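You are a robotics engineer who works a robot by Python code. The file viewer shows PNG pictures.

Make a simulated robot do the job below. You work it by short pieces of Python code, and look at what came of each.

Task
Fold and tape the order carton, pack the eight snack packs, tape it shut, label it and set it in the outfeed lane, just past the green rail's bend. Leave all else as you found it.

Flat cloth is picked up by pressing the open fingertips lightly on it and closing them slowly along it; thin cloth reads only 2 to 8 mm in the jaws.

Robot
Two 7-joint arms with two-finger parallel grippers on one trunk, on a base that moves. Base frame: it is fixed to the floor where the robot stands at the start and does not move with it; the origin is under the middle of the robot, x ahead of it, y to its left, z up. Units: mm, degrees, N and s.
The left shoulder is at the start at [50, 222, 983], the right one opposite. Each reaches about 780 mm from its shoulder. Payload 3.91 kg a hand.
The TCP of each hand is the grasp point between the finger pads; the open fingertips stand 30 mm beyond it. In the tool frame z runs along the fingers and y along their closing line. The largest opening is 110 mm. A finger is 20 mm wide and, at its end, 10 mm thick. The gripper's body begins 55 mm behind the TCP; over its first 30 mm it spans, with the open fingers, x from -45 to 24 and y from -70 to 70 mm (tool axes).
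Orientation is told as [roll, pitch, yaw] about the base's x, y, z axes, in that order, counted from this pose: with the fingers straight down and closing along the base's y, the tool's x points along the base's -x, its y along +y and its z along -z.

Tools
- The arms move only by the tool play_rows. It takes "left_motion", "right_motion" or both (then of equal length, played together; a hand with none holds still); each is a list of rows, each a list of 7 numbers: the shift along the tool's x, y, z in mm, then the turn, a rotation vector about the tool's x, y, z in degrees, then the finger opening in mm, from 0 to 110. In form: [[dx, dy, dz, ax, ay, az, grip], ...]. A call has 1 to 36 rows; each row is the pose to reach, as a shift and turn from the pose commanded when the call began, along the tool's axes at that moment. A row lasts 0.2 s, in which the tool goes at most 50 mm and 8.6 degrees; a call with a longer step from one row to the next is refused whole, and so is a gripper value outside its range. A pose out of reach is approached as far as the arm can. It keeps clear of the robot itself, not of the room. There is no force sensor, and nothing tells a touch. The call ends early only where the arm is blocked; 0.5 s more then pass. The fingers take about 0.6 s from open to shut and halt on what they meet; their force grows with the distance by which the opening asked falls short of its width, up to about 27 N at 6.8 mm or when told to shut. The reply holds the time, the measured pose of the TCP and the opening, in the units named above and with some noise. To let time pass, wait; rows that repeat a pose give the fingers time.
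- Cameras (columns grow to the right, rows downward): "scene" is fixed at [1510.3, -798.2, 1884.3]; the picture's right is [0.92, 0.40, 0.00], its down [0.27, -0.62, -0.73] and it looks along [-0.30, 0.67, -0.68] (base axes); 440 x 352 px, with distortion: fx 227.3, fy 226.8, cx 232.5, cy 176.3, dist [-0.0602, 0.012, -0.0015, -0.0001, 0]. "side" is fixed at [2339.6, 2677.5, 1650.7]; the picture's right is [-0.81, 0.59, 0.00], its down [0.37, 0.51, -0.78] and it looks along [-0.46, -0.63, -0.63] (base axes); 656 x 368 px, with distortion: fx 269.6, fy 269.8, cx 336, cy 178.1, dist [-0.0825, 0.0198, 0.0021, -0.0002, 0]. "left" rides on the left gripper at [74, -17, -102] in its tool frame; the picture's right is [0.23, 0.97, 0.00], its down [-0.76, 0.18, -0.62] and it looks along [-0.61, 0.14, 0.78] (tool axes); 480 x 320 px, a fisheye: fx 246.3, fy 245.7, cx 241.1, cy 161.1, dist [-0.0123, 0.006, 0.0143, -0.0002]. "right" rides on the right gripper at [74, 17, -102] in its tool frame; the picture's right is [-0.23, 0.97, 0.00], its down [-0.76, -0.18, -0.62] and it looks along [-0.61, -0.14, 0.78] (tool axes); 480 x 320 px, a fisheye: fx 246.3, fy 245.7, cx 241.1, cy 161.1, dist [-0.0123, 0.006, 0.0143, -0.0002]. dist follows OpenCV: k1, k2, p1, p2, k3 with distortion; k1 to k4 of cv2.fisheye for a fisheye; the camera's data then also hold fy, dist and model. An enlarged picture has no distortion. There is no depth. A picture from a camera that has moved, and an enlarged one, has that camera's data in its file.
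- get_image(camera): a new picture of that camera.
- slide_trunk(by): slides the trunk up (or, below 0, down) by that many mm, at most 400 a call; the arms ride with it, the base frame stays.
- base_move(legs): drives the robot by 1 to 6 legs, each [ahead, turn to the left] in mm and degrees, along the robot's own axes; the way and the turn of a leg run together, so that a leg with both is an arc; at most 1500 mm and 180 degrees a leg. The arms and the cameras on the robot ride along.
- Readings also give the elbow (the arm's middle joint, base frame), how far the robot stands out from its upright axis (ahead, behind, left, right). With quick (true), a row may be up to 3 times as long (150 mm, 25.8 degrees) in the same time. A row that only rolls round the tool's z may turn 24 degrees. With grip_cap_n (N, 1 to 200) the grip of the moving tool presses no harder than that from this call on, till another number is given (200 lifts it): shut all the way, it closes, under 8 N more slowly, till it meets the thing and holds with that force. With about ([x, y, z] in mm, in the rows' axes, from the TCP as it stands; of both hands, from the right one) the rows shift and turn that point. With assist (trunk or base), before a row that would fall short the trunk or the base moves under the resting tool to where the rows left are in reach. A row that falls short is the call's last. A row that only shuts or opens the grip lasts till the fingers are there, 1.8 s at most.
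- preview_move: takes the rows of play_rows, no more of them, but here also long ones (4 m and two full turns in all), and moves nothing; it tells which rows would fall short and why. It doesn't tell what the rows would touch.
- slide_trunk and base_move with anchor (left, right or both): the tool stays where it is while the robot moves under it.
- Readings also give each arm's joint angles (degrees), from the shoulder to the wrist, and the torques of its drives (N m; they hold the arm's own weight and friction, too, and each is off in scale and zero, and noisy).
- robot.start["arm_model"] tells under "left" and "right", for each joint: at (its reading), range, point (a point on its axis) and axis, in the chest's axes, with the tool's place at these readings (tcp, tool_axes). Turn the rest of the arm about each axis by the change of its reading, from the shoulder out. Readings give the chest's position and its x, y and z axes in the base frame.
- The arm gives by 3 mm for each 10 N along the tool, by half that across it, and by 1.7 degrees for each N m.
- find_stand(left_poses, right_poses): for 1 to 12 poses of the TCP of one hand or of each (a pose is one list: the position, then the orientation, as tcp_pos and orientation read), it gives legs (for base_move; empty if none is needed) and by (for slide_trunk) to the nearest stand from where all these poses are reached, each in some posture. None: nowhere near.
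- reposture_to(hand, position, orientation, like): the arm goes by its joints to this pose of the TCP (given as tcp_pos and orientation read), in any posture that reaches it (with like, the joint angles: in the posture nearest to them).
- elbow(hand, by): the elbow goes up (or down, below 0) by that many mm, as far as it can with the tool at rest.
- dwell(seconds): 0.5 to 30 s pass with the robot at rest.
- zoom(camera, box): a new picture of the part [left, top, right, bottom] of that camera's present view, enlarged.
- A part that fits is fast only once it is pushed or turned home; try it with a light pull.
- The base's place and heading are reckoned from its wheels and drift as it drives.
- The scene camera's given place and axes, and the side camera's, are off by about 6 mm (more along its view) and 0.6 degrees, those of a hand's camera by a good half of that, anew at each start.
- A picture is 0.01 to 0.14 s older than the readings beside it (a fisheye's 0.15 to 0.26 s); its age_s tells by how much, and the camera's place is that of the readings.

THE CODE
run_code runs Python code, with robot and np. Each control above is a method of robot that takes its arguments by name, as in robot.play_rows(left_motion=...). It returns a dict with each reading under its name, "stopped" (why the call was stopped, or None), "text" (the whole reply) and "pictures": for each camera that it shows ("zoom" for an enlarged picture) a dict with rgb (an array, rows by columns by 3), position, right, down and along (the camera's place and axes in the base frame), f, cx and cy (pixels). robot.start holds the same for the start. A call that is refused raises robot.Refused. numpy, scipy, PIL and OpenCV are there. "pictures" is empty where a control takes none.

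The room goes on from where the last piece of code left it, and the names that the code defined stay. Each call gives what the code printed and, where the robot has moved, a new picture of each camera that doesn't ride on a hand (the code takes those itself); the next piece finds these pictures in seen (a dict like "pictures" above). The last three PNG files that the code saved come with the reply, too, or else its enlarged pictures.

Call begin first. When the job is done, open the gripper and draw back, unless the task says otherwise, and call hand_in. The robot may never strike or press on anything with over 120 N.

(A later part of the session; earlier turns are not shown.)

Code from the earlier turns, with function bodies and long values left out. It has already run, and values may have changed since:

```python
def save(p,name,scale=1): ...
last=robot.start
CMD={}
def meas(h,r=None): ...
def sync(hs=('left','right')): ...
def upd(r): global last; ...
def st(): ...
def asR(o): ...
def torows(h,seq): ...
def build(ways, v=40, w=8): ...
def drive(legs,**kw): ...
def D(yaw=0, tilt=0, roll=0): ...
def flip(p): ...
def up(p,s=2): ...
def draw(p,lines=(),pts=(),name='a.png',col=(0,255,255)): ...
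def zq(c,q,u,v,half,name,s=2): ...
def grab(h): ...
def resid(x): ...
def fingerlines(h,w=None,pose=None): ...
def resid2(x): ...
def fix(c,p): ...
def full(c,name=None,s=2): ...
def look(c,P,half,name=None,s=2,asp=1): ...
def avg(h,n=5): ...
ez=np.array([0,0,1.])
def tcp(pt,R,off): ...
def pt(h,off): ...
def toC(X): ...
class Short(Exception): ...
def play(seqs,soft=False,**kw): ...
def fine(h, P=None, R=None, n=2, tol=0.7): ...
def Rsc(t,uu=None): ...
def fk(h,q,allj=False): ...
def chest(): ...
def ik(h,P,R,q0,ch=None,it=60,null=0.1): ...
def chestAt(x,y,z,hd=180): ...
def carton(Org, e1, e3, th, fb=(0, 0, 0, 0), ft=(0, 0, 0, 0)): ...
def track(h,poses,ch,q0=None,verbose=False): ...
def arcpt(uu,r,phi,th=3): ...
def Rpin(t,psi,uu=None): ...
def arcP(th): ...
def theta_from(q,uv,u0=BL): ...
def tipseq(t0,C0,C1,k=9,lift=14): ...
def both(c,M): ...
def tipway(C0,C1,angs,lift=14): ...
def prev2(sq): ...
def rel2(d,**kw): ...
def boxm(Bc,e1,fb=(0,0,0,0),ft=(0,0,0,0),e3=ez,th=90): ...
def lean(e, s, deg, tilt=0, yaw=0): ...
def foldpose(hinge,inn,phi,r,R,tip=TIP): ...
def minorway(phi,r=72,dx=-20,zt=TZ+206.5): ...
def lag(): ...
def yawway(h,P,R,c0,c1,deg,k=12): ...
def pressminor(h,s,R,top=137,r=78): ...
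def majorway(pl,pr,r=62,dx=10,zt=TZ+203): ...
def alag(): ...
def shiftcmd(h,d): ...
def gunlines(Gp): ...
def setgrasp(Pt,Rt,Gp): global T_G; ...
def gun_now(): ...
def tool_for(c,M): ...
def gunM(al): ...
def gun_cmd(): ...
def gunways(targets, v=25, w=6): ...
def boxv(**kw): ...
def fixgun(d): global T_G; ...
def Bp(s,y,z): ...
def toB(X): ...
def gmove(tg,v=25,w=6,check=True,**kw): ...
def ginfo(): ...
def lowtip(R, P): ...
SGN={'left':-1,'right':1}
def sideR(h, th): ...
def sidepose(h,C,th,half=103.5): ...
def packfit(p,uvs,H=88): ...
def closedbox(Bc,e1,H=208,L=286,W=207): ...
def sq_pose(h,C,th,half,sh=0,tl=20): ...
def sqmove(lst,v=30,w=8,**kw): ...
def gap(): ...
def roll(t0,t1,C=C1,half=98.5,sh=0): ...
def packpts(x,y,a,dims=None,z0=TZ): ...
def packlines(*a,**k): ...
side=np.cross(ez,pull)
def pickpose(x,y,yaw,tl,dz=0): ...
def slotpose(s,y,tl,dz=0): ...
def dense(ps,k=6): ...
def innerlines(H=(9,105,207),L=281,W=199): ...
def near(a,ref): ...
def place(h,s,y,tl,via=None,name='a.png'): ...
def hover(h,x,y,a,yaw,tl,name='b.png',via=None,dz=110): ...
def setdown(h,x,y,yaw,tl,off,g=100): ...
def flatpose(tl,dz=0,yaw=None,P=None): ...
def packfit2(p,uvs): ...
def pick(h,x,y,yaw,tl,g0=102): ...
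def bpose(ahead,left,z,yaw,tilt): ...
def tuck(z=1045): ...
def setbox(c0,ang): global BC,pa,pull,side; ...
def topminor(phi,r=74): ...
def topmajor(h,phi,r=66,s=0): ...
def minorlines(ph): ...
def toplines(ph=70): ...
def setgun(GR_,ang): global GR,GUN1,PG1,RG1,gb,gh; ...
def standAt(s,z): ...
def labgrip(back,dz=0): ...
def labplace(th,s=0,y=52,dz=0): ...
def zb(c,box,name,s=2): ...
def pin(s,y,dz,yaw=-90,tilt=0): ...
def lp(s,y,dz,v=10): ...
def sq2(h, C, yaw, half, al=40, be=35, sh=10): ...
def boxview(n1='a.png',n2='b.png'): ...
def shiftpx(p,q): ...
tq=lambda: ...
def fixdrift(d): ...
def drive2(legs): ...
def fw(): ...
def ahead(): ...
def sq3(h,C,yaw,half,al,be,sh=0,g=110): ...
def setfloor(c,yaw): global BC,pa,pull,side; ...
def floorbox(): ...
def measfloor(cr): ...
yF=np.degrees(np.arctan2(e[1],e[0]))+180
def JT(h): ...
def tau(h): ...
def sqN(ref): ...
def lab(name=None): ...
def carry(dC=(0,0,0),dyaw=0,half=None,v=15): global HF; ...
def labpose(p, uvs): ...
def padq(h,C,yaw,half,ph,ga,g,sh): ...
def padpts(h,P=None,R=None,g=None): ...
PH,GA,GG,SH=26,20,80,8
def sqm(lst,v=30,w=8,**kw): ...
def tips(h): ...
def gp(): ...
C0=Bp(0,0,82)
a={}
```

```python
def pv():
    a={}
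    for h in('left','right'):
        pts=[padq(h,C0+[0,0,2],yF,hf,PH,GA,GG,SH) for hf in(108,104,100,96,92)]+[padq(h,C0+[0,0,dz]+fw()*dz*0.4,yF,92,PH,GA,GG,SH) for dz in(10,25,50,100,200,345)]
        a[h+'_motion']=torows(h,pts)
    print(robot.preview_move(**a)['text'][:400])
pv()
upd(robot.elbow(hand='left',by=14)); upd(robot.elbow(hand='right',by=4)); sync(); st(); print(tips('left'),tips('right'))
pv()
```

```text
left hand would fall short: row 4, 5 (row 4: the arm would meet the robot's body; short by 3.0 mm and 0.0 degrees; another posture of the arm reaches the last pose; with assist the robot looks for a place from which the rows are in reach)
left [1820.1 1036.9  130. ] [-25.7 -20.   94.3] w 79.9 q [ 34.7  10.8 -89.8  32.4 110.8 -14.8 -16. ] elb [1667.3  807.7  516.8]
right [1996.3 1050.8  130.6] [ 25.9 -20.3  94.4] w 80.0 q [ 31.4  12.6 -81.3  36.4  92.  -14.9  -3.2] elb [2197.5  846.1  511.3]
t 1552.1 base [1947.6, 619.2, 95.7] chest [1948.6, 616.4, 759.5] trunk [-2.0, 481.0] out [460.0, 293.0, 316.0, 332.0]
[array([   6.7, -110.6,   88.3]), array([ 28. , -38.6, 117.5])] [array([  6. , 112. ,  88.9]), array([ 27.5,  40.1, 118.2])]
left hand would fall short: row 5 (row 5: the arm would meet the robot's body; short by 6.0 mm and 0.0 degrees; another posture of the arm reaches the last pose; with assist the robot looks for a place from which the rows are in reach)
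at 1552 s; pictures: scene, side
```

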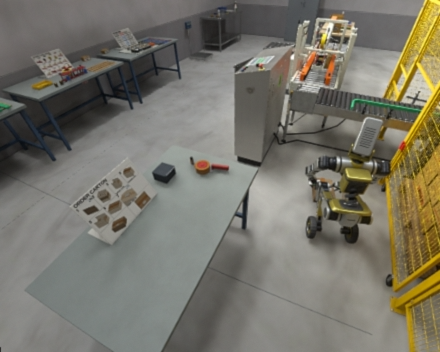

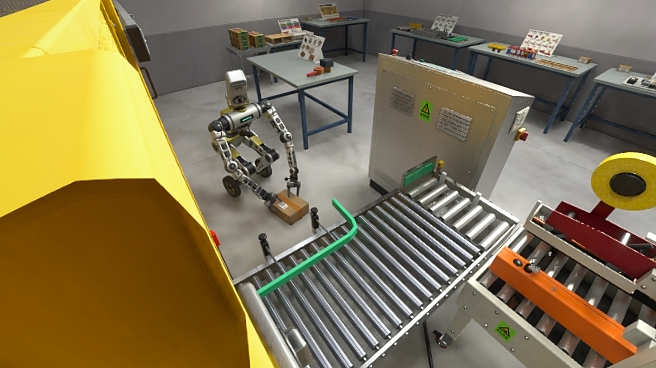

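```python
def JT(h):
    q=np.array(last[h+'_joint angles']); p,r,ax,ps=fk(h,q,True); c,Rc=chest()
    tip=Rc.T@(padpts(h)[0]-c)
    return np.cross(ax,tip-ps)/1000@Rc.T, ax@Rc.T
C0=Bp(0,0,82.5)
sqm([(C0,yF,108)],v=4); ref={h:tau(h) for h in('left','right')}; print(108,gp(),tips('left'),tips('right'))
for hf,dy in ((103,0),(99,-2),(95.5,-3)):
    sqm([(C0+side*dy,yF,hf)],v=3); print(hf,gp(),sqN(ref))
HF=hf; HB={'C':C0+side*dy,'yaw':yF}; print(tips('left'),tips('right'))
def lab(name=None):
    q=fix('right',robot.zoom(camera='right',box=[190,60,350,220])['pictures']['zoom']); q=up(q,1.5)
    if name: save(q,name)
    return q
h0=lab('a.png')
carry(fw()*3+[0,0,9],v=3); print(tips('left'),tips('right')); st()
h1=lab('b.png')
look('side',(1730,1130,60),22,'c.png',1.5,asp=1.3);
```

```text
108 (np.float64(107.3), array([1906.3, 1057.9,   82.5])) [array([   7.3, -107.4,   82. ]), array([ 28.5, -35.5, 111.4])] [array([  7.7, 107.2,  83. ]), array([ 28.8,  35.5, 113. ])]
103 (np.float64(103.4), array([1905.3, 1056.8,   81.9])) [array([-4.3,  1.7,  7.8]), array([-0.5,  0.8,  1.8])]
note: right off by [ 5.6 -0.3 -2.8]
99 (np.float64(103.7), array([1906. , 1057.1,   80.8])) [array([ 2.2, -3.9, -4.2]), array([ 5.2,  7. , -5.9])]
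note: left off by [-5.1  2.6 -1.3]
note: right off by [ 9.8 -0.2 -1.9]
95.5 (np.float64(103.8), array([1906.1, 1058.1,   80.8])) [array([  8.1,  -8.9, -14.2]), array([  9.2,  13.4, -11.8])]
[array([   5.2, -104. ,   81.2]), array([ 26.4, -31.3, 110.4])] [array([  9.5, 103.5,  80.4]), array([ 30.2,  29.8, 110. ])]
note: left off by [-6.7  1.  -2.1]
note: right off by [ 5.8  0.8 -2.1]
(np.float64(103.0), array([1902.7, 1060.5,   89.2])) 95.5 [array([ 1.8, -8.5,  0.7]), array([-0.5,  6.4,  6. ])]
[array([   4. , -106.4,   89.2]), array([ 24.7, -32.7, 118.7])] [array([ 5.2, 99.5, 89.1]), array([ 25.8,  25.8, 118.9])]
left [1825.1 1040.5  131.2] [-25.3 -19.4  94.6] w 81.5 q [ 37.    9.4 -97.1  31.3 117.6 -13.5 -15.5] elb [1675.4  818.1  522.4]
right [1982.6 1051.3  131.2] [ 25.5 -19.4  94. ] w 81.5 q [ 33.3  10.9 -86.6  35.4  91.3 -13.9   3.2] elb [2183.5  859.1  513.3]
t 1556.5 base [1947.6, 619.2, 95.7] chest [1948.6, 616.6, 759.6] trunk [-2.0, 481.0] out [462.0, 293.0, 313.0, 319.0]
at 1557 s; pictures: scene, side, a.png, b.png, c.png
```

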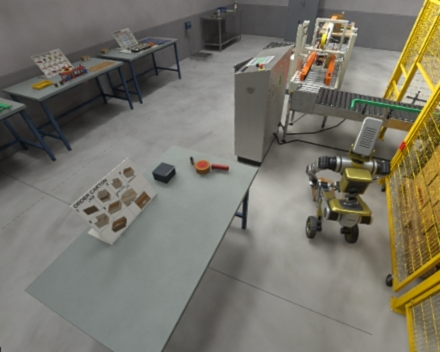

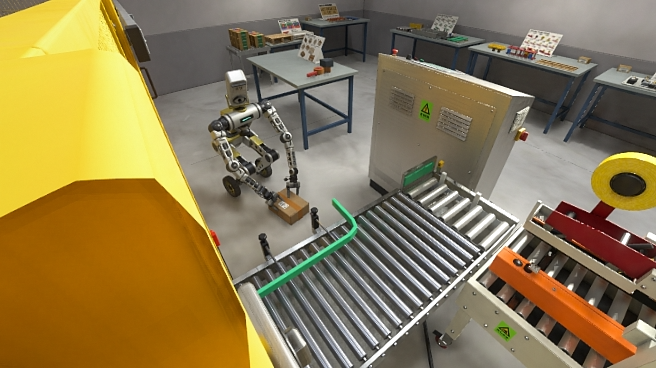

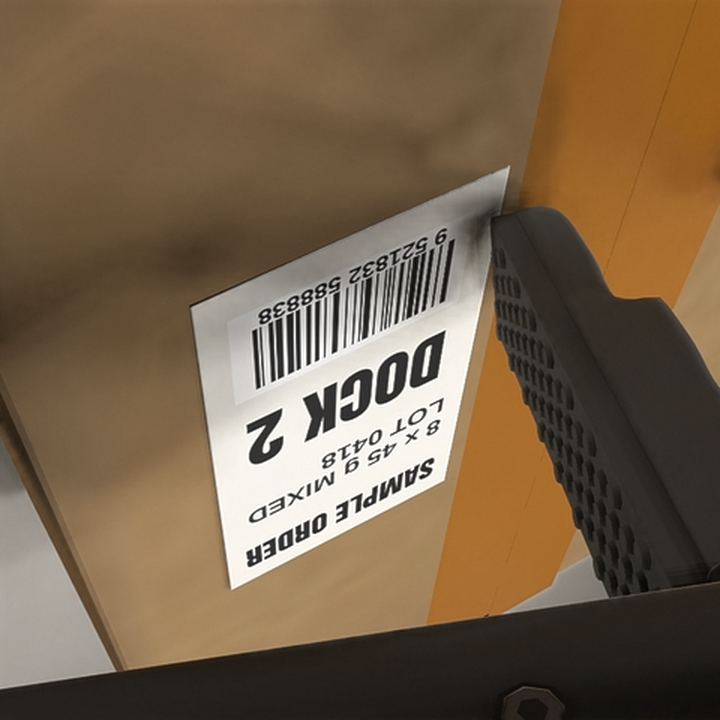

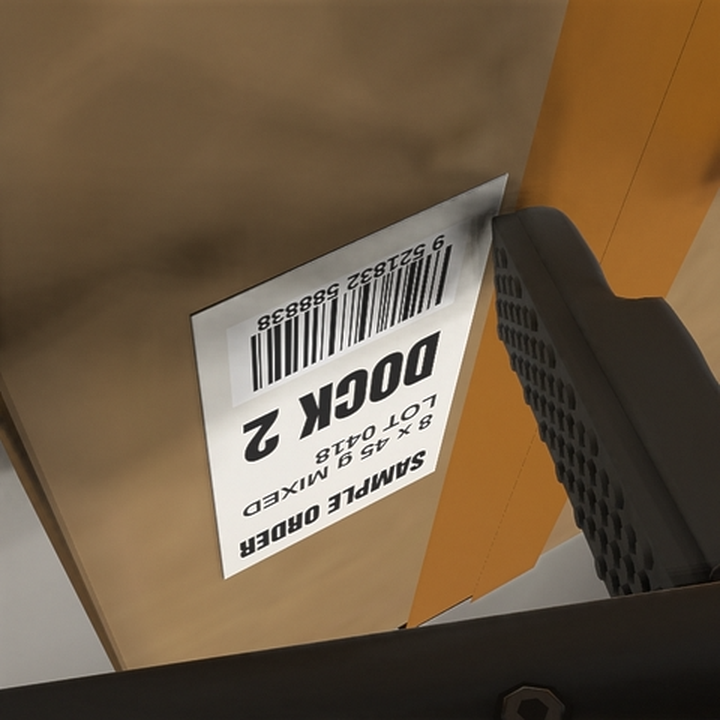

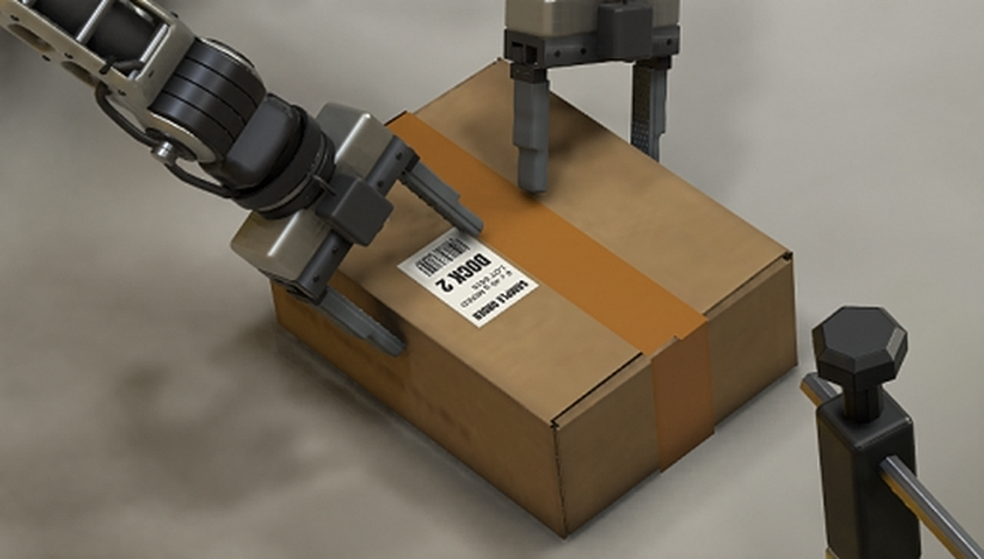

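```python
carry(fw()*10+[0,0,20],half=94.5,v=3); print(tips('left'),tips('right'),last['left_width'],last['right_width'])
h2=lab('a.png'); upd(robot.dwell(seconds=5)); h3=lab('b.png'); print(shiftpx(h2,h3))
look('side',(1730,1130,70),22,'c.png',1.5,asp=1.3);
```

```text
note: left off by [-7.   0.6 -3.5]
note: right off by [ 8.   0.9 -2.9]
(np.float64(103.5), array([1902.6, 1070.3,  107.9])) 94.5 [array([ 2.5, -9.6,  1.2]), array([ 4.4,  9.5, -0.4])]
[array([  -5.5, -106.3,  107.6]), array([ 15.1, -32. , 137.5])] [array([ -4.8, 100.7, 108.2]), array([ 16. ,  26.5, 138.1])] 82.1 82.1
((-0.19668435258813588, -0.3734863574240421), 0.9538598034705644)
at 1564 s; pictures: scene, side, a.png, b.png, c.png
```

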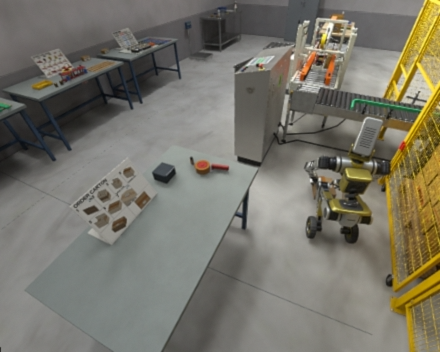

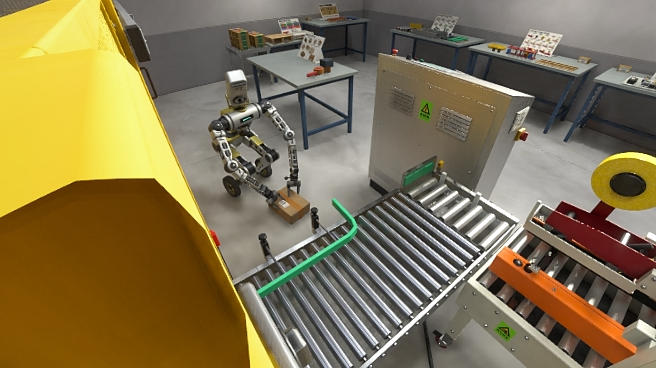

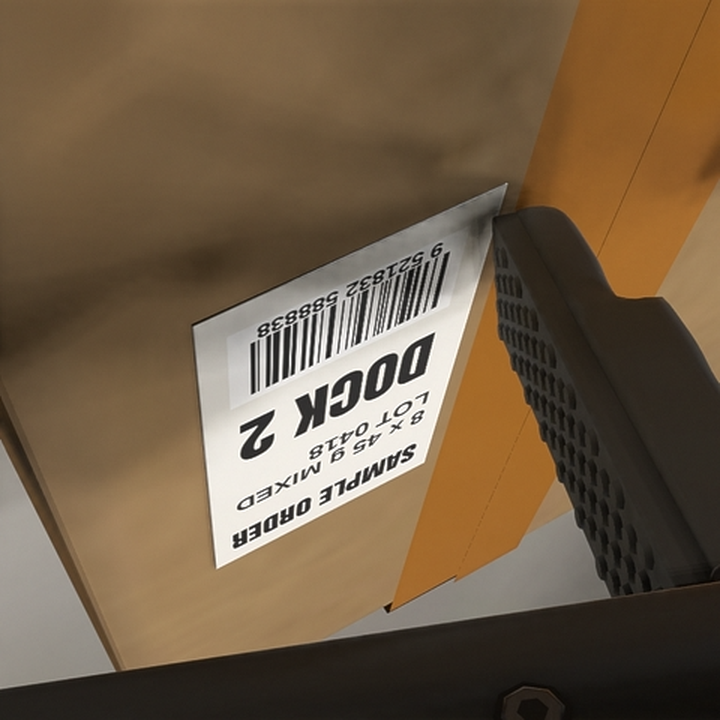

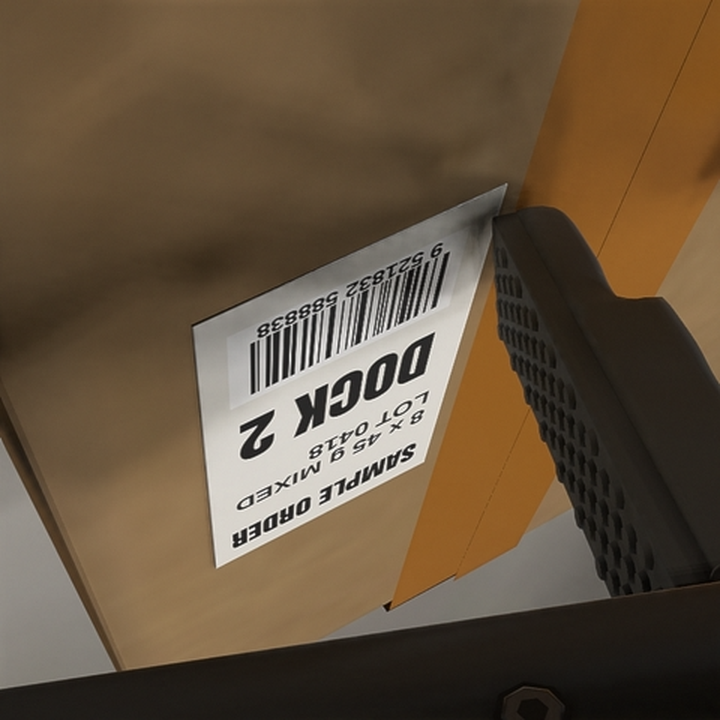

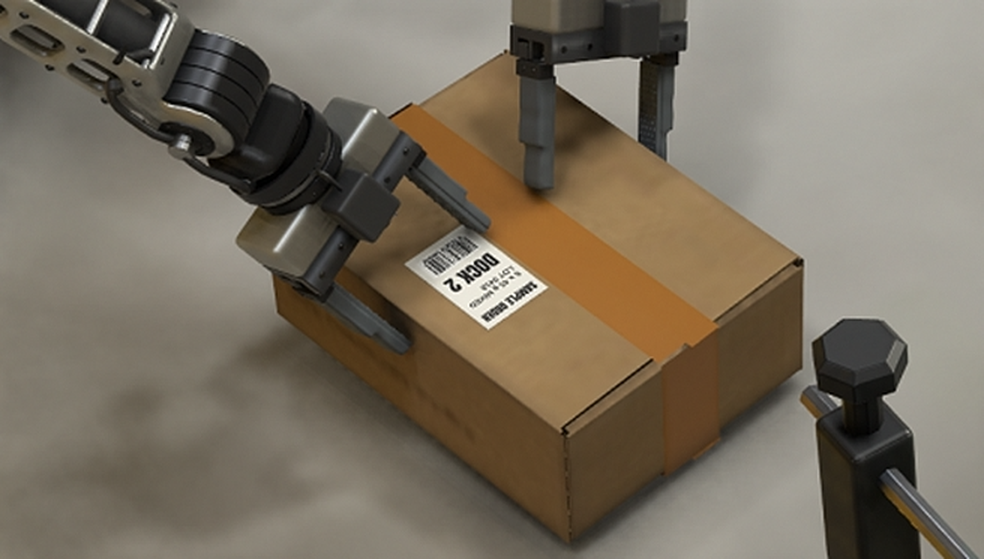

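```python
print(labpose(h0,[(510,166),(444,482),(231,589),(191,305)]))
print(labpose(h3,[(507,183),(424,463),(217,568),(192,324)]))
def W(): return last['left_width'],last['right_width'],[np.round(tau(h)[[1,3]],1) for h in('left','right')]
def trunk2(by):
    m0=gp()[1]; r=upd(robot.slide_trunk(by=by)); d=gp()[1]-m0
    for h in('left','right'): CMD[h]=(CMD[h][0]+d,)+tuple(CMD[h][1:])
    HB['C']=HB['C']+d; print('trunk',r['stopped'],np.round(d,1),last['chest position'],gp()[0],W()); return r
print(W())
trunk2(6)
carry((0,0,0)); print(W())
h4=lab('a.png'); print(shiftpx(h3,h4))
```

```text
(array([ -6.8,  48.9, 107.3]), array([-0.1,  1.1, -1.2]), np.float64(1.5))
(array([-21.3,  46.8, 131.4]), array([-0.1, -4.4, -0.7]), np.float64(1.5))
(82.1, 82.1, [array([-8.3,  4.6]), array([-6.5,  6. ])])
trunk None [-0.1  0.   5.5] [1948.5, 615.8, 764.1] 103.7 (82.1, 82.1, [array([-8.2,  4.8]), array([-6.1,  6.1])])
note: left off by [-6.4  0.7 -3.2]
note: right off by [ 8.6  0.8 -3.2]
(np.float64(103.4), array([1903.2, 1070.3,  113.4])) 94.5 [array([ 1.5, -8.8,  2.2]), array([3.7, 9.4, 2.4])]
(82.1, 82.0, [array([-8. ,  4.7]), array([-6.9,  6. ])])
((-0.7815443412316085, -0.42235156008030117), 0.9659916168672067)
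at 1565 s; pictures: scene, side, a.png
```

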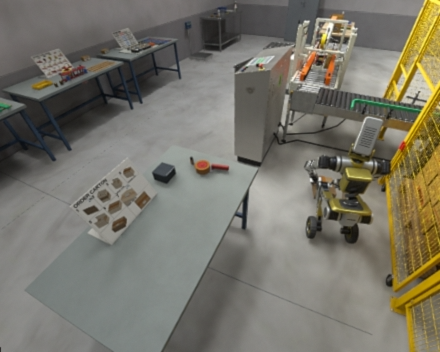

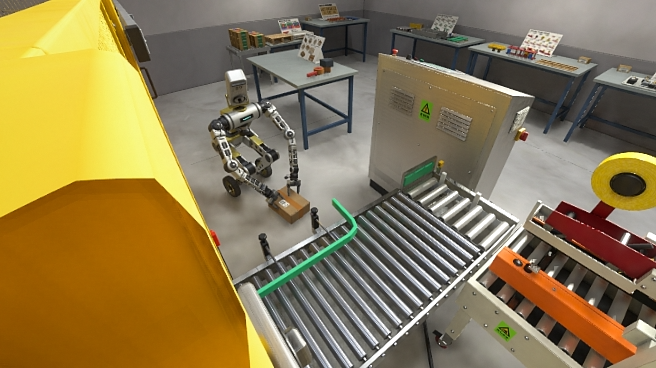

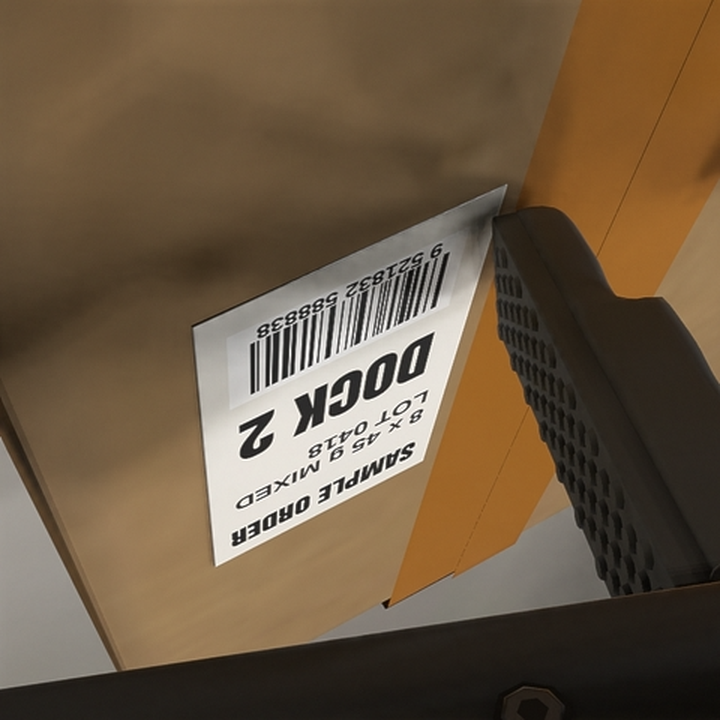

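```python
trunk2(-5)
drive2([[240,0]]); print(W(),last['t']); h5=lab('a.png')
assert min(W()[:2])>81.2
drive2([[245,0]]); print(W(),last['t'])
assert min(W()[:2])>81.2
drive2([[0,-29]]); print(W(),last['t']); h6=lab('b.png'); st()
look('side',(1820,1560,100),60,'c.png',1.5,asp=1.5);
```

```text
trunk None [-1.1 -0.1 -5.8] [1949.0, 616.8, 760.9] 103.8 (82.1, 82.0, [array([-8.7,  4.3]), array([-7.3,  5.9])])
stopped None base [1928.2  851.4   95.1] gap (np.float64(103.5), array([1880.4, 1307.4,  107.7])) dz 0.1
(82.1, 82.0, [array([-8.8,  4.7]), array([-6.8,  6.2])]) 1573.8
stopped None base [1905.2 1093.7   95.3] gap (np.float64(102.7), array([1858.8, 1547.9,  108.2])) dz 0.5
(82.1, 82.0, [array([-8.8,  4.7]), array([-6.8,  6.2])]) 1582.5
stopped None base [1904.2 1094.9   66.7] gap (np.float64(103.5), array([2084.8, 1511.4,  109.3])) dz 1.1
(82.1, 82.2, [array([-8.3,  4.6]), array([-6.7,  6. ])]) 1587.8
left [2007.1 1531.9  151.3] [-25.2 -19.4  65.3] w 82.1 q [  43.6   12.4 -109.7   39.8  116.8   -9.9   -2. ] elb [1757.6 1428.6  543. ]
right [2150.1 1464.2  151.6] [ 25.3 -19.4  64.8] w 82.2 q [ 37.4  14.3 -92.7  42.8  81.7 -14.   19.8] elb [2246.1 1190.8  526.2]
t 1587.8 base [1904.2, 1094.9, 66.7] chest [1904.6, 1093.7, 760.8] trunk [-3.0, 480.0] out [472.0, 293.0, 338.0, 338.0]
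at 1588 s; pictures: scene, side, a.png, b.png, c.png
```

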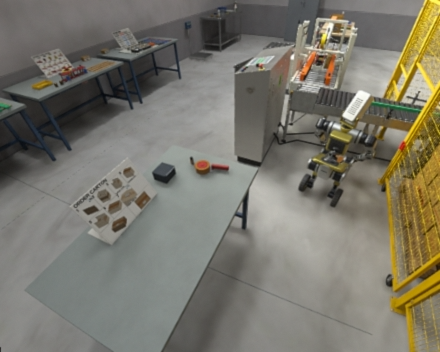

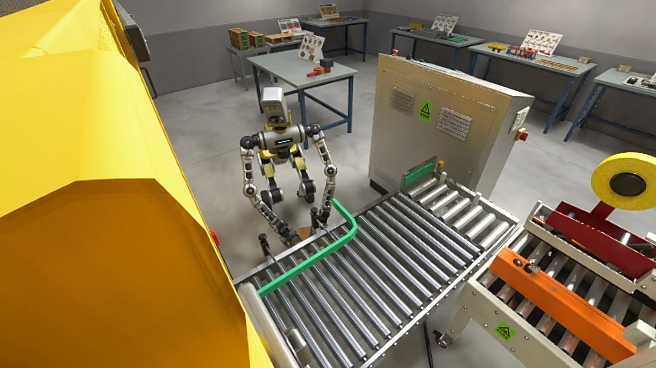

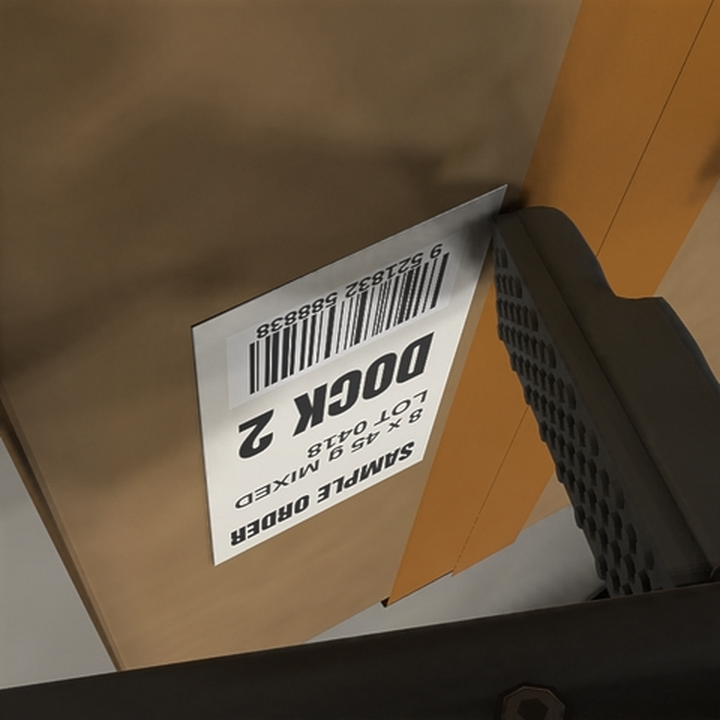

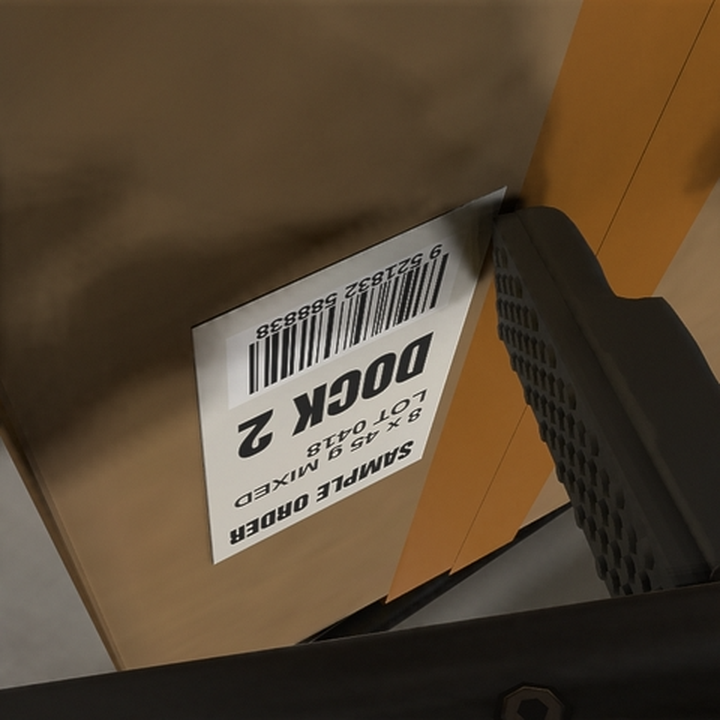

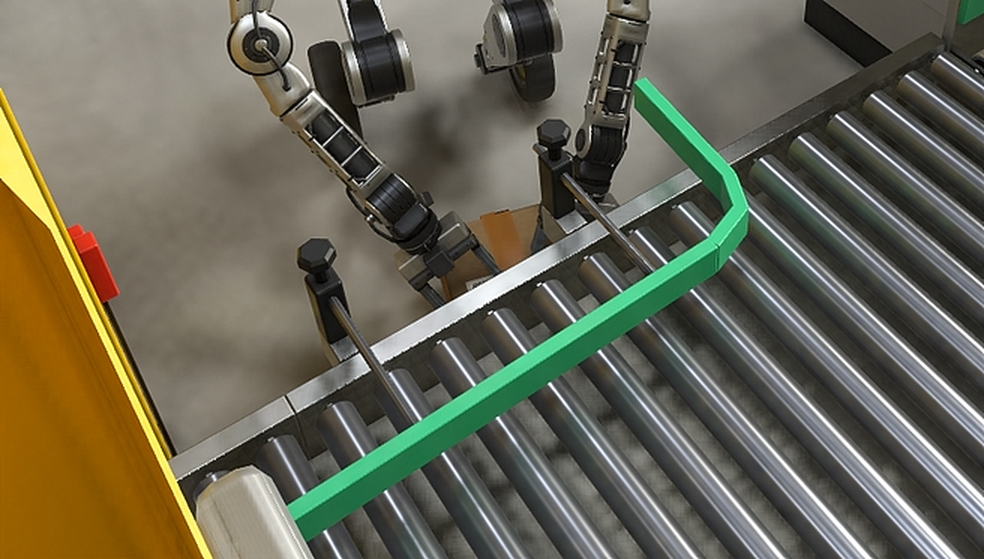

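```python
setfloor(HB['C'],HB['yaw']); yF=HB['yaw']
print(W()); carry((0,0,-10),v=3); print(W(),tips('left'),tips('right')); st()
h7=lab('a.png')
```

```text
(82.1, 82.2, [array([-8.3,  4.6]), array([-6.7,  6. ])])
note: left off by [-6.4  4.9 -2.5]
note: right off by [ 6.5 -3.1 -1.4]
(np.float64(103.7), array([2083.7, 1512.4,   99. ])) 94.5 [array([  4.2, -10.4,  -2.6]), array([ 5.4, 10.9, -3.3])]
(82.1, 82.3, [array([-8.8,  4.9]), array([-7.6,  6.1])]) [array([   6.6, -103.9,   98.4]), array([ 27.7, -29.6, 128.1])] [array([  8.4, 103.4,  99.5]), array([ 29.3,  28.9, 129.2])]
left [2005.8 1532.8  140.5] [-25.2 -19.4  65.3] w 82.1 q [  39.6   10.3 -100.9   33.5  118.1  -13.3  -11.8] elb [1764.1 1410.8  531.9]
right [2149.  1465.   141.6] [ 25.2 -19.6  65.1] w 82.3 q [ 35.5  11.7 -89.   37.3  88.9 -14.6   8.3] elb [2232.9 1193.8  516.9]
t 1588.9 base [1904.2, 1094.8, 66.7] chest [1904.6, 1093.6, 760.9] trunk [-3.0, 480.0] out [472.0, 293.0, 321.0, 322.0]
at 1589 s; pictures: scene, side, a.png
```

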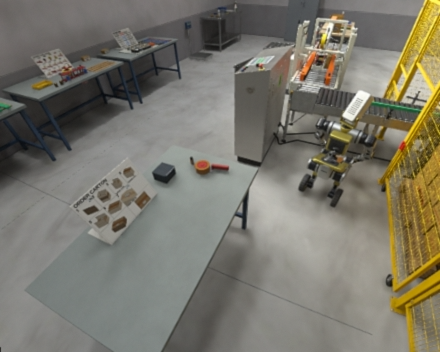

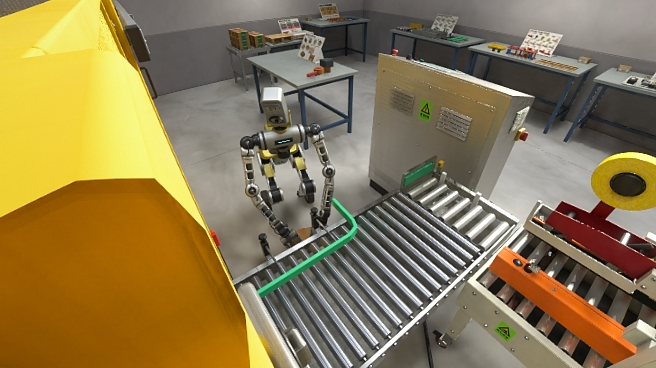

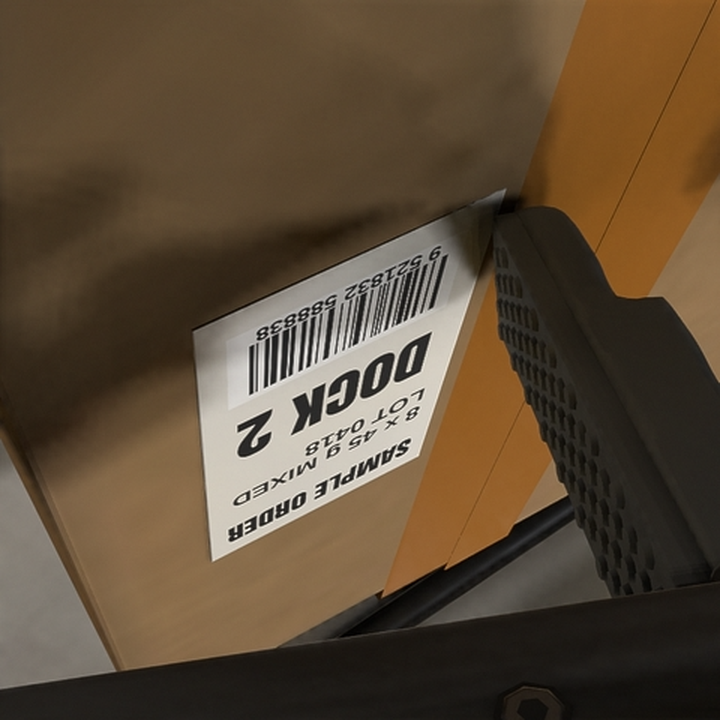

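```python
carry((0,0,8),v=3); print(W())
drive2([[-150,0]]); print(W())
setfloor(HB['C'],HB['yaw']); yF=HB['yaw']
carry((0,0,0)); print(W()); print(ahead())
lf=np.cross(ez,fw()); bx,by,hd=last['robot x, y, heading']; B0=np.array([bx,by,0.])
a0=ahead()
def liftseq(n=34,end=(622,22,450,15,25.5,94)):
    S={h:[] for h in('left','right')}
    for i in range(1,n+1):
        t=i/n; u=t*t*(3-2*t)*0.5+t*0.5
        A=a0[0]+(end[0]-a0[0])*u; L=a0[1]+(end[1]-a0[1])*u; z=a0[2]+(end[2]-a0[2])*u
        w=np.clip((u-0.25)/0.75,0,1); yw=hd+180+a0[3]+(end[3]-a0[3])*w; ga=GA+(end[4]-GA)*w; hf=HF+(end[5]-HF)*u
        C=B0+fw()*A+lf*L+[0,0,z]
        for h in S: S[h].append(padq(h,C,yw,hf,PH,ga,GG,SH))
    return S,(C,yw,ga,hf)
S,E=liftseq()
for h in S:
    r=track(h,[p[:2] for p in S[h]],chest()); print(h,r[0],np.round(r[1][10]),np.round(r[1][-1]), np.round(ik(h,S[h][-1][0],S[h][-1][1],r[1][-1])[3]-B0))
print(robot.preview_move(**{h+'_motion':torows(h,S[h]) for h in S})['text'][:500])
print(np.round(torows('left',S['left'])[0],1),np.round(torows('right',S['right'])[0],1))
```

```text
note: left off by [-4.6  5.7 -3.2]
note: right off by [ 9.4 -2.2 -2.5]
(np.float64(104.0), array([2086., 1513.,  106.])) 94.5 [array([ 0.5, -8. ,  4.1]), array([1.5, 8. , 5.5])]
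(82.1, 82.2, [array([-7.7,  4.9]), array([-6.4,  6.2])])
stopped None base [1843.6  957.3   66.7] gap (np.float64(103.0), array([2024.1, 1375.4,  105.9])) dz -0.1
(82.1, 82.2, [array([-8.8,  4.6]), array([-6.8,  6.1])])
note: left off by [-3.6  5.  -2.9]
note: right off by [ 8.3 -2.  -2.9]
(np.float64(102.9), array([2024. , 1375.2,  105.9])) 94.5 [array([  3.9, -10.5,  -2.3]), array([2.4, 8.7, 2.7])]
(82.1, 82.2, [array([-8.8,  4.8]), array([-6.6,  6.1])])
[461.6   1.1 109.2  -1.4]
left [ 0. 37.] [ 40.  24. -76.  64.  63. -32.  30.] [ 57.  29. -63.  86.  51. -62.  60.] [-210.  397.  623.]
right [ 0.  37.1] [ 38.  21. -73.  63.  58. -34.  33.] [ 64.  17. -61.  57.  78. -62.   7.] [394. 171. 644.]
every row is in reach
[-4.3 -1.5 -4.   0.   0.   0.  80. ] [-4.2  2.3 -3.6  0.  -0.   0.  80. ]
at 1592 s; pictures: scene, side
```

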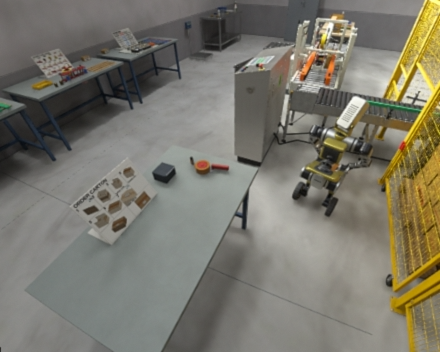

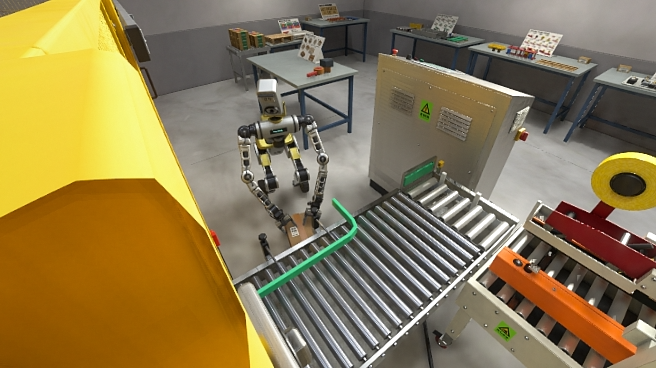

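```python
a0=ahead(); end=(622,22,450,15,25.5); GA0=GA
for i in range(1,9):
    u=i/8; A=a0[0]+(end[0]-a0[0])*u; L=a0[1]+(end[1]-a0[1])*u; z=a0[2]+(end[2]-a0[2])*u
    w=np.clip((u-0.25)/0.75,0,1); HB['yaw']=hd+180+a0[3]+(end[3]-a0[3])*w; GA=GA0+(end[4]-GA0)*w
    HB['C']=B0+fw()*A+lf*L+[0,0,z]
    sqm([(HB['C'],HB['yaw'],HF)],v=7,w=1.5)
    wd=(last['left_width']+last['right_width'])/2; print(i,HF,gp()[0],W(),last['chest position'][2])
    if wd<81.0: print('weak'); break
    if wd<81.9: HF-=min(2,(82.2-wd)*3); sqm([(HB['C'],HB['yaw'],HF)],v=3); print('  ',HF,W())
    elif wd>83.0: HF+=min(1.5,(wd-82.6)*3)
st(); h8=lab('a.png')
look('side',(1850,1600,450),60,'c.png',1.5,asp=1.5);
```

```text
note: left off by [-3.   4.1 -2.3]
note: right off by [ 8.9 -2.4 -2.2]
1 94.5 102.8 (81.9, 82.3, [array([-7.2,  3.3]), array([-5.8,  6.1])]) 759.9
note: left off by [-3.4  4.8 -3.5]
note: right off by [ 9.3 -2.6 -2.5]
2 94.5 103.4 (81.9, 82.3, [array([-7.2,  2.5]), array([-5.4,  6.4])]) 760.1
note: left off by [-2.5  3.9 -3. ]
note: right off by [10.5 -2.5 -3.3]
3 94.5 103.3 (81.9, 82.2, [array([-6.4,  0.1]), array([-4.9,  6.4])]) 760.1
MSG: left hand out of reach, approached as far as the arm can: row 7 (row 7: joint 3, 5 at its end (1 is at the shoulder); short by 8.0 mm and 1.0 degrees)
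STOPPED: None
left [1971.5 1461.   311.5] [-26.7 -20.9  70.6] w 81.4 q [  83.8   12.8 -148.5   72.4  146.9    2.4   12.6] elb [1727.2 1376.3  709.6]
right [2122.  1407.9  316.7] [ 25.2 -21.   70.4] w 81.6 q [ 55.6  26.  -89.3  67.2  75.2 -33.9  31.2] elb [2261.9 1078.3  605.9]
t 1598.7 base [1843.0, 955.2, 66.2] chest [1842.6, 956.7, 760.1] trunk [-3.0, 480.0] out [554.0, 293.0, 347.0, 397.0]
Traceback (most recent call last):
  File "code271", line 6, in <module>
    sqm([(HB['C'],HB['yaw'],HF)],v=7,w=1.5)
    ~~~^^^^^^^^^^^^^^^^^^^^^^^^^^^^^^^^^^^^
  File "code262", line 3, in sqm
    return play(build([{h:padq(h,*s,PH,GA,GG,SH) for h in('left','right')} for s in lst],v,w),**kw)
  File "code25", line 6, in play
    if not ok and not soft: st(); raise Short()
                                  ^^^^^^^^^^^^^
Short
at 1599 s; pictures: scene, side
```

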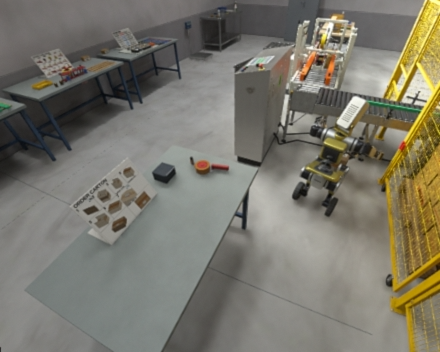

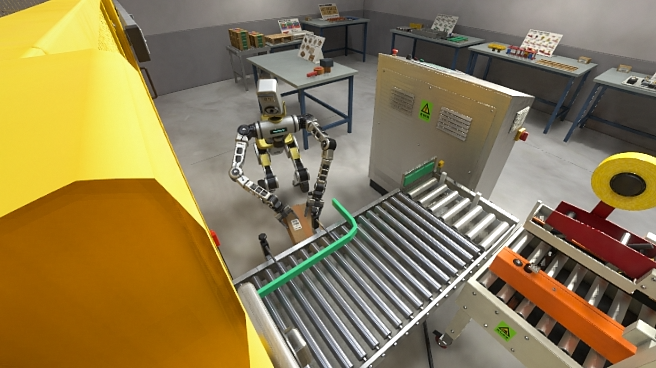

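```python
print(W(),gp())
z=[[0,0,0,0,0,0,80]]
print(robot.preview_move(left_motion=z,right_motion=z)['text'][:400])
sd=padpts('right')[0]-padpts('left')[0]; sd[2]=0; sd/=np.linalg.norm(sd); print(sd,np.cross(ez,fw()))
def relrows(d):  # d: hand -> list of world shifts
    return {h+'_motion':[list(meas(h)[1].T@np.array(x))+[0,0,0,80] for x in d[h]] for h in d}
a=relrows({h:[-SGN[h]*sd*5]+[-SGN[h]*sd*5-(fw()*0.47+ez)*k for k in (10,30,60,100,150)] for h in('left','right')})
print(robot.preview_move(**a)['text'][:600])
h8=lab('a.png')
```

```text
(81.4, 81.6, [array([-5.6,  0.3]), array([-5.5,  5.6])]) (np.float64(103.4), array([2052.7, 1449.3,  272.3]))
every row is in reach
[ 0.9 -0.3  0. ] [-0.9  0.4  0. ]
every row is in reach
at 1599 s; pictures: scene, side, a.png
```

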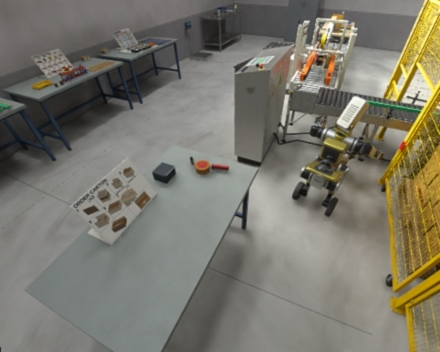

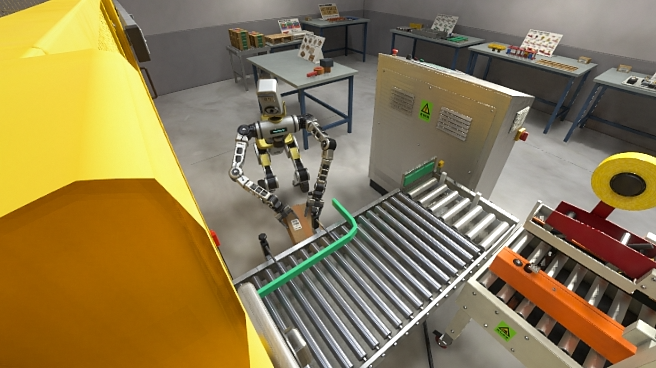

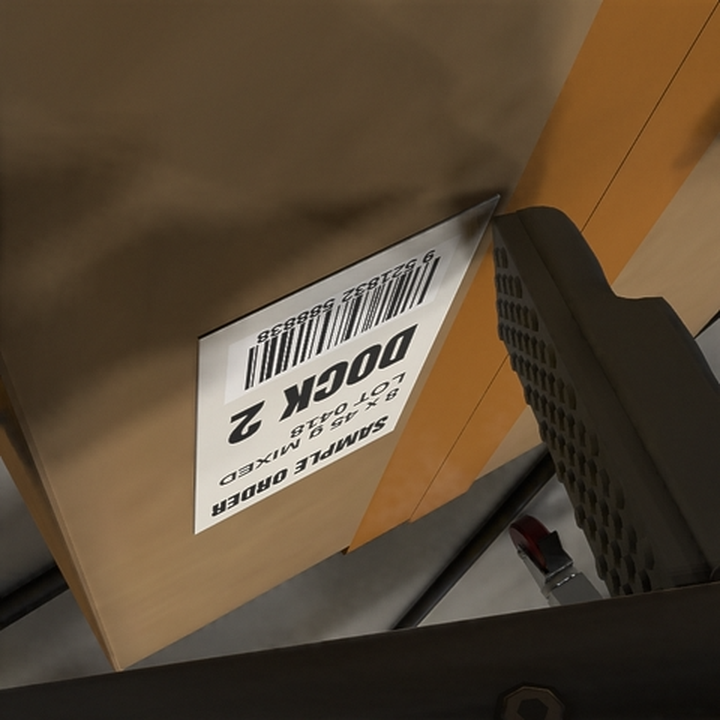

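```python
def relplay(d,n=3):
    a=relrows({h:[np.array(d[h])*min(1,(k+1)/n) for k in range(n)] for h in d})
    r=upd(robot.play_rows(**a)); sync()
    ex=[l for l in r['text'].split('\n') if 'short' in l or 'reach' in l]
    print(r['stopped'],ex,W(),gp(),np.round(last['left_joint angles']))
    return r
relplay({h:-SGN[h]*sd*4.5-ez*3 for h in('left','right')},1)
for k in range(4):
    wd=(last['left_width']+last['right_width'])/2
    e=float(np.clip((82.2-wd)*3,-1.5,3))
    relplay({h:-SGN[h]*sd*e-(fw()*0.35+ez)*35 for h in('left','right')},5)
h8=lab('a.png'); st()
look('side',(1850,1500,100),40,'c.png',1.5,asp=1.5);
```

```text
None [] (82.2, 83.0, [array([-9.3,  1.3]), array([-9.5,  8.4])]) (np.float64(103.9), array([2053.5, 1449.1,  269.2])) [  83.   12. -149.   72.  149.    2.   11.]
None [] (82.3, 82.7, [array([-9.4,  1.5]), array([-9. ,  7.8])]) (np.float64(103.2), array([2049. , 1439.6,  234.5])) [  77.   12. -147.   67.  147.    4.   10.]
None [] (82.3, 82.7, [array([-10.3,   2.1]), array([-9.8,  8.4])]) (np.float64(103.2), array([2043.8, 1427.8,  199.5])) [  69.   12. -142.   61.  143.    3.    8.]
None [] (82.3, 82.6, [array([-9.6,  2.6]), array([-9.9,  8.2])]) (np.float64(102.7), array([2037.2, 1417.8,  164.6])) [  60.   13. -134.   53.  137.    0.    6.]
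None [] (82.2, 82.5, [array([-10.2,   4. ]), array([-10.4,   8.4])]) (np.float64(103.5), array([2032.8, 1406.2,  129.6])) [  49.   12. -120.   42.  130.   -4.   -2.]
left [1952.2 1418.4  169. ] [-26.4 -21.1  70.4] w 82.2 q [  49.2   12.3 -119.6   42.2  130.3   -4.4   -2.2] elb [1703.2 1307.3  562.3]
right [2101.1 1363.8  173.6] [ 24.6 -21.5  70.7] w 82.5 q [ 38.5  11.1 -81.8  36.5  88.9 -22.   -1.6] elb [2176.1 1069.1  533.5]
t 1604.9 base [1843.0, 955.2, 66.2] chest [1842.6, 956.7, 760.1] trunk [-3.0, 480.0] out [506.0, 293.0, 341.0, 324.0]
at 1605 s; pictures: scene, side, a.png, c.png
```

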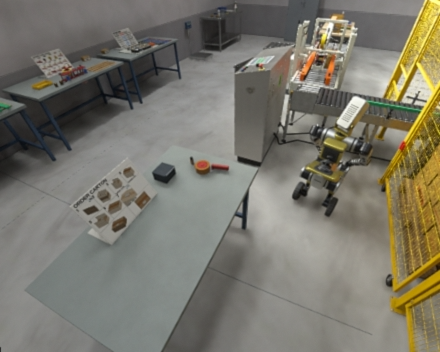

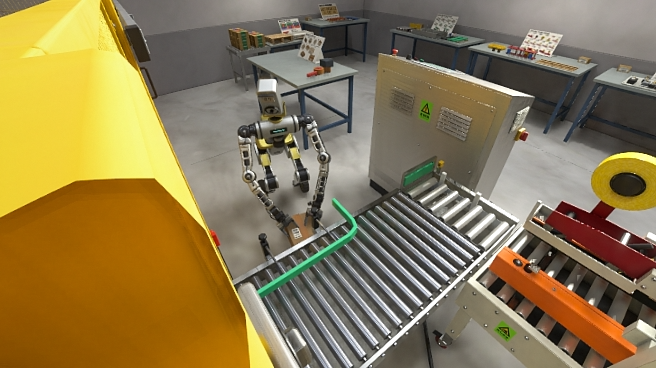

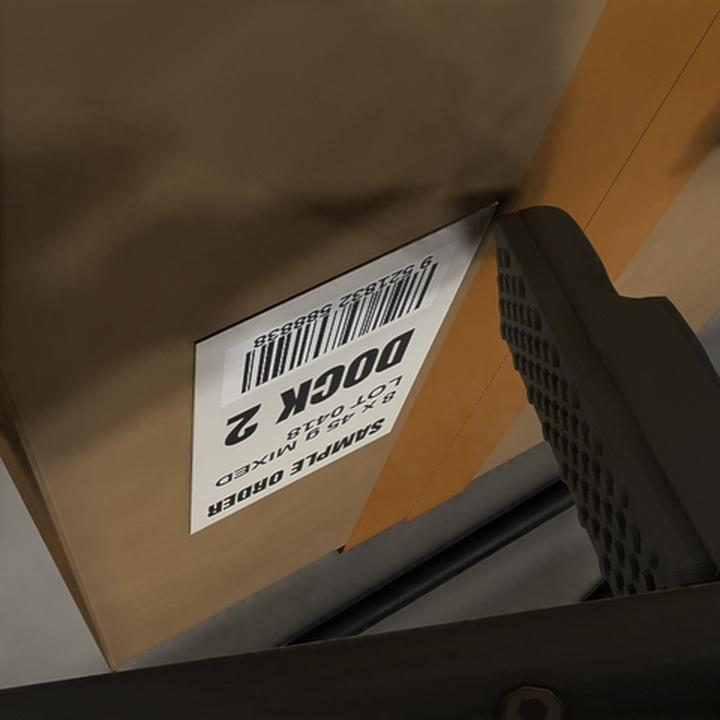

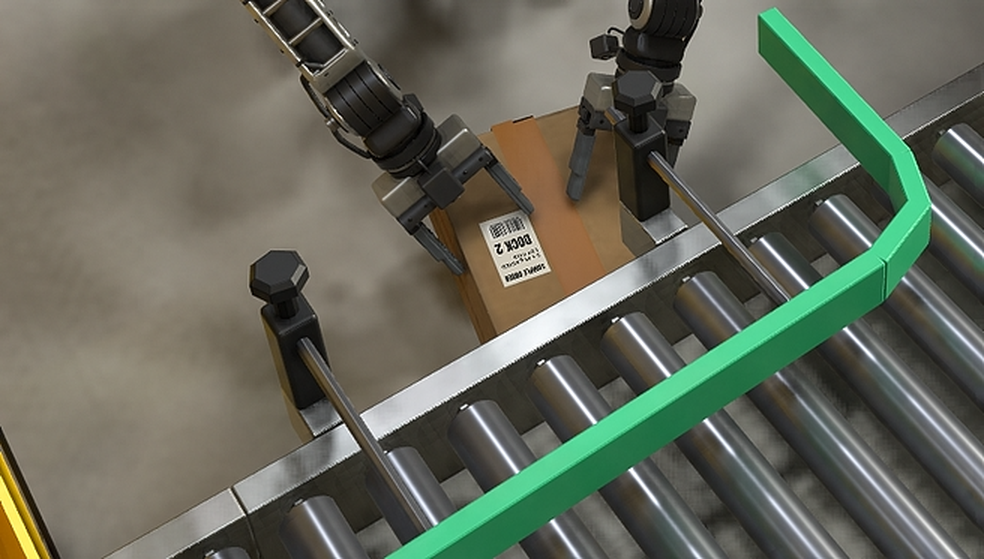

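```python
bx,by,hd=last['robot x, y, heading']; B0=np.array([bx,by,0.])
m=gp()[1]; yF=np.degrees(np.arctan2(sd[1],sd[0]))-90+360; setfloor(m,yF); print((m-B0)@fw(),(m-B0)@lf,yF-180-hd)
print(labpose(h8,[(497,202),(389,433),(190,534),(195,343)]))
def step(d):
    wd=(last['left_width']+last['right_width'])/2; e=float(np.clip((82.0-wd)*3,-1.5,3))
    relplay({h:-SGN[h]*sd*e+np.array(d) for h in('left','right')},6)
step(-fw()*42-ez*4); m=gp()[1]; print((m-B0)@fw())
step(-fw()*8-ez*20); step(-fw()*3-ez*14); m=gp()[1]; print((m-B0)@fw())
h9=lab('a.png')
look('side',(1850,1500,100),40,'c.png',1.5,asp=1.5);
```

```text
489.23970744795463 4.069898476979315 4.313871369295882
(array([-18.6,  47.8, 150.1]), array([  1.7, -10.2,  -1. ]), np.float64(1.3))
None [] (82.1, 81.8, [array([-8.7,  2.5]), array([-7.1,  7.6])]) (np.float64(103.2), array([2015.4, 1368.2,  123.9])) [  53.   13. -135.   54.  137.    8.    4.]
447.4495519131297
None [] (81.8, 81.7, [array([-9.2,  3. ]), array([-8.4,  7. ])]) (np.float64(102.7), array([2011.6, 1362.2,  104. ])) [  47.   12. -128.   47.  130.    5.    3.]
None [] (81.2, 82.4, [array([-9.2,  3.6]), array([-10.2,   8.1])]) (np.float64(103.1), array([2012.1, 1360.3,   91.2])) [  40.   12. -115.   40.  121.    0.    0.]
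438.8896710591531
at 1610 s; pictures: scene, side, a.png, c.png
```

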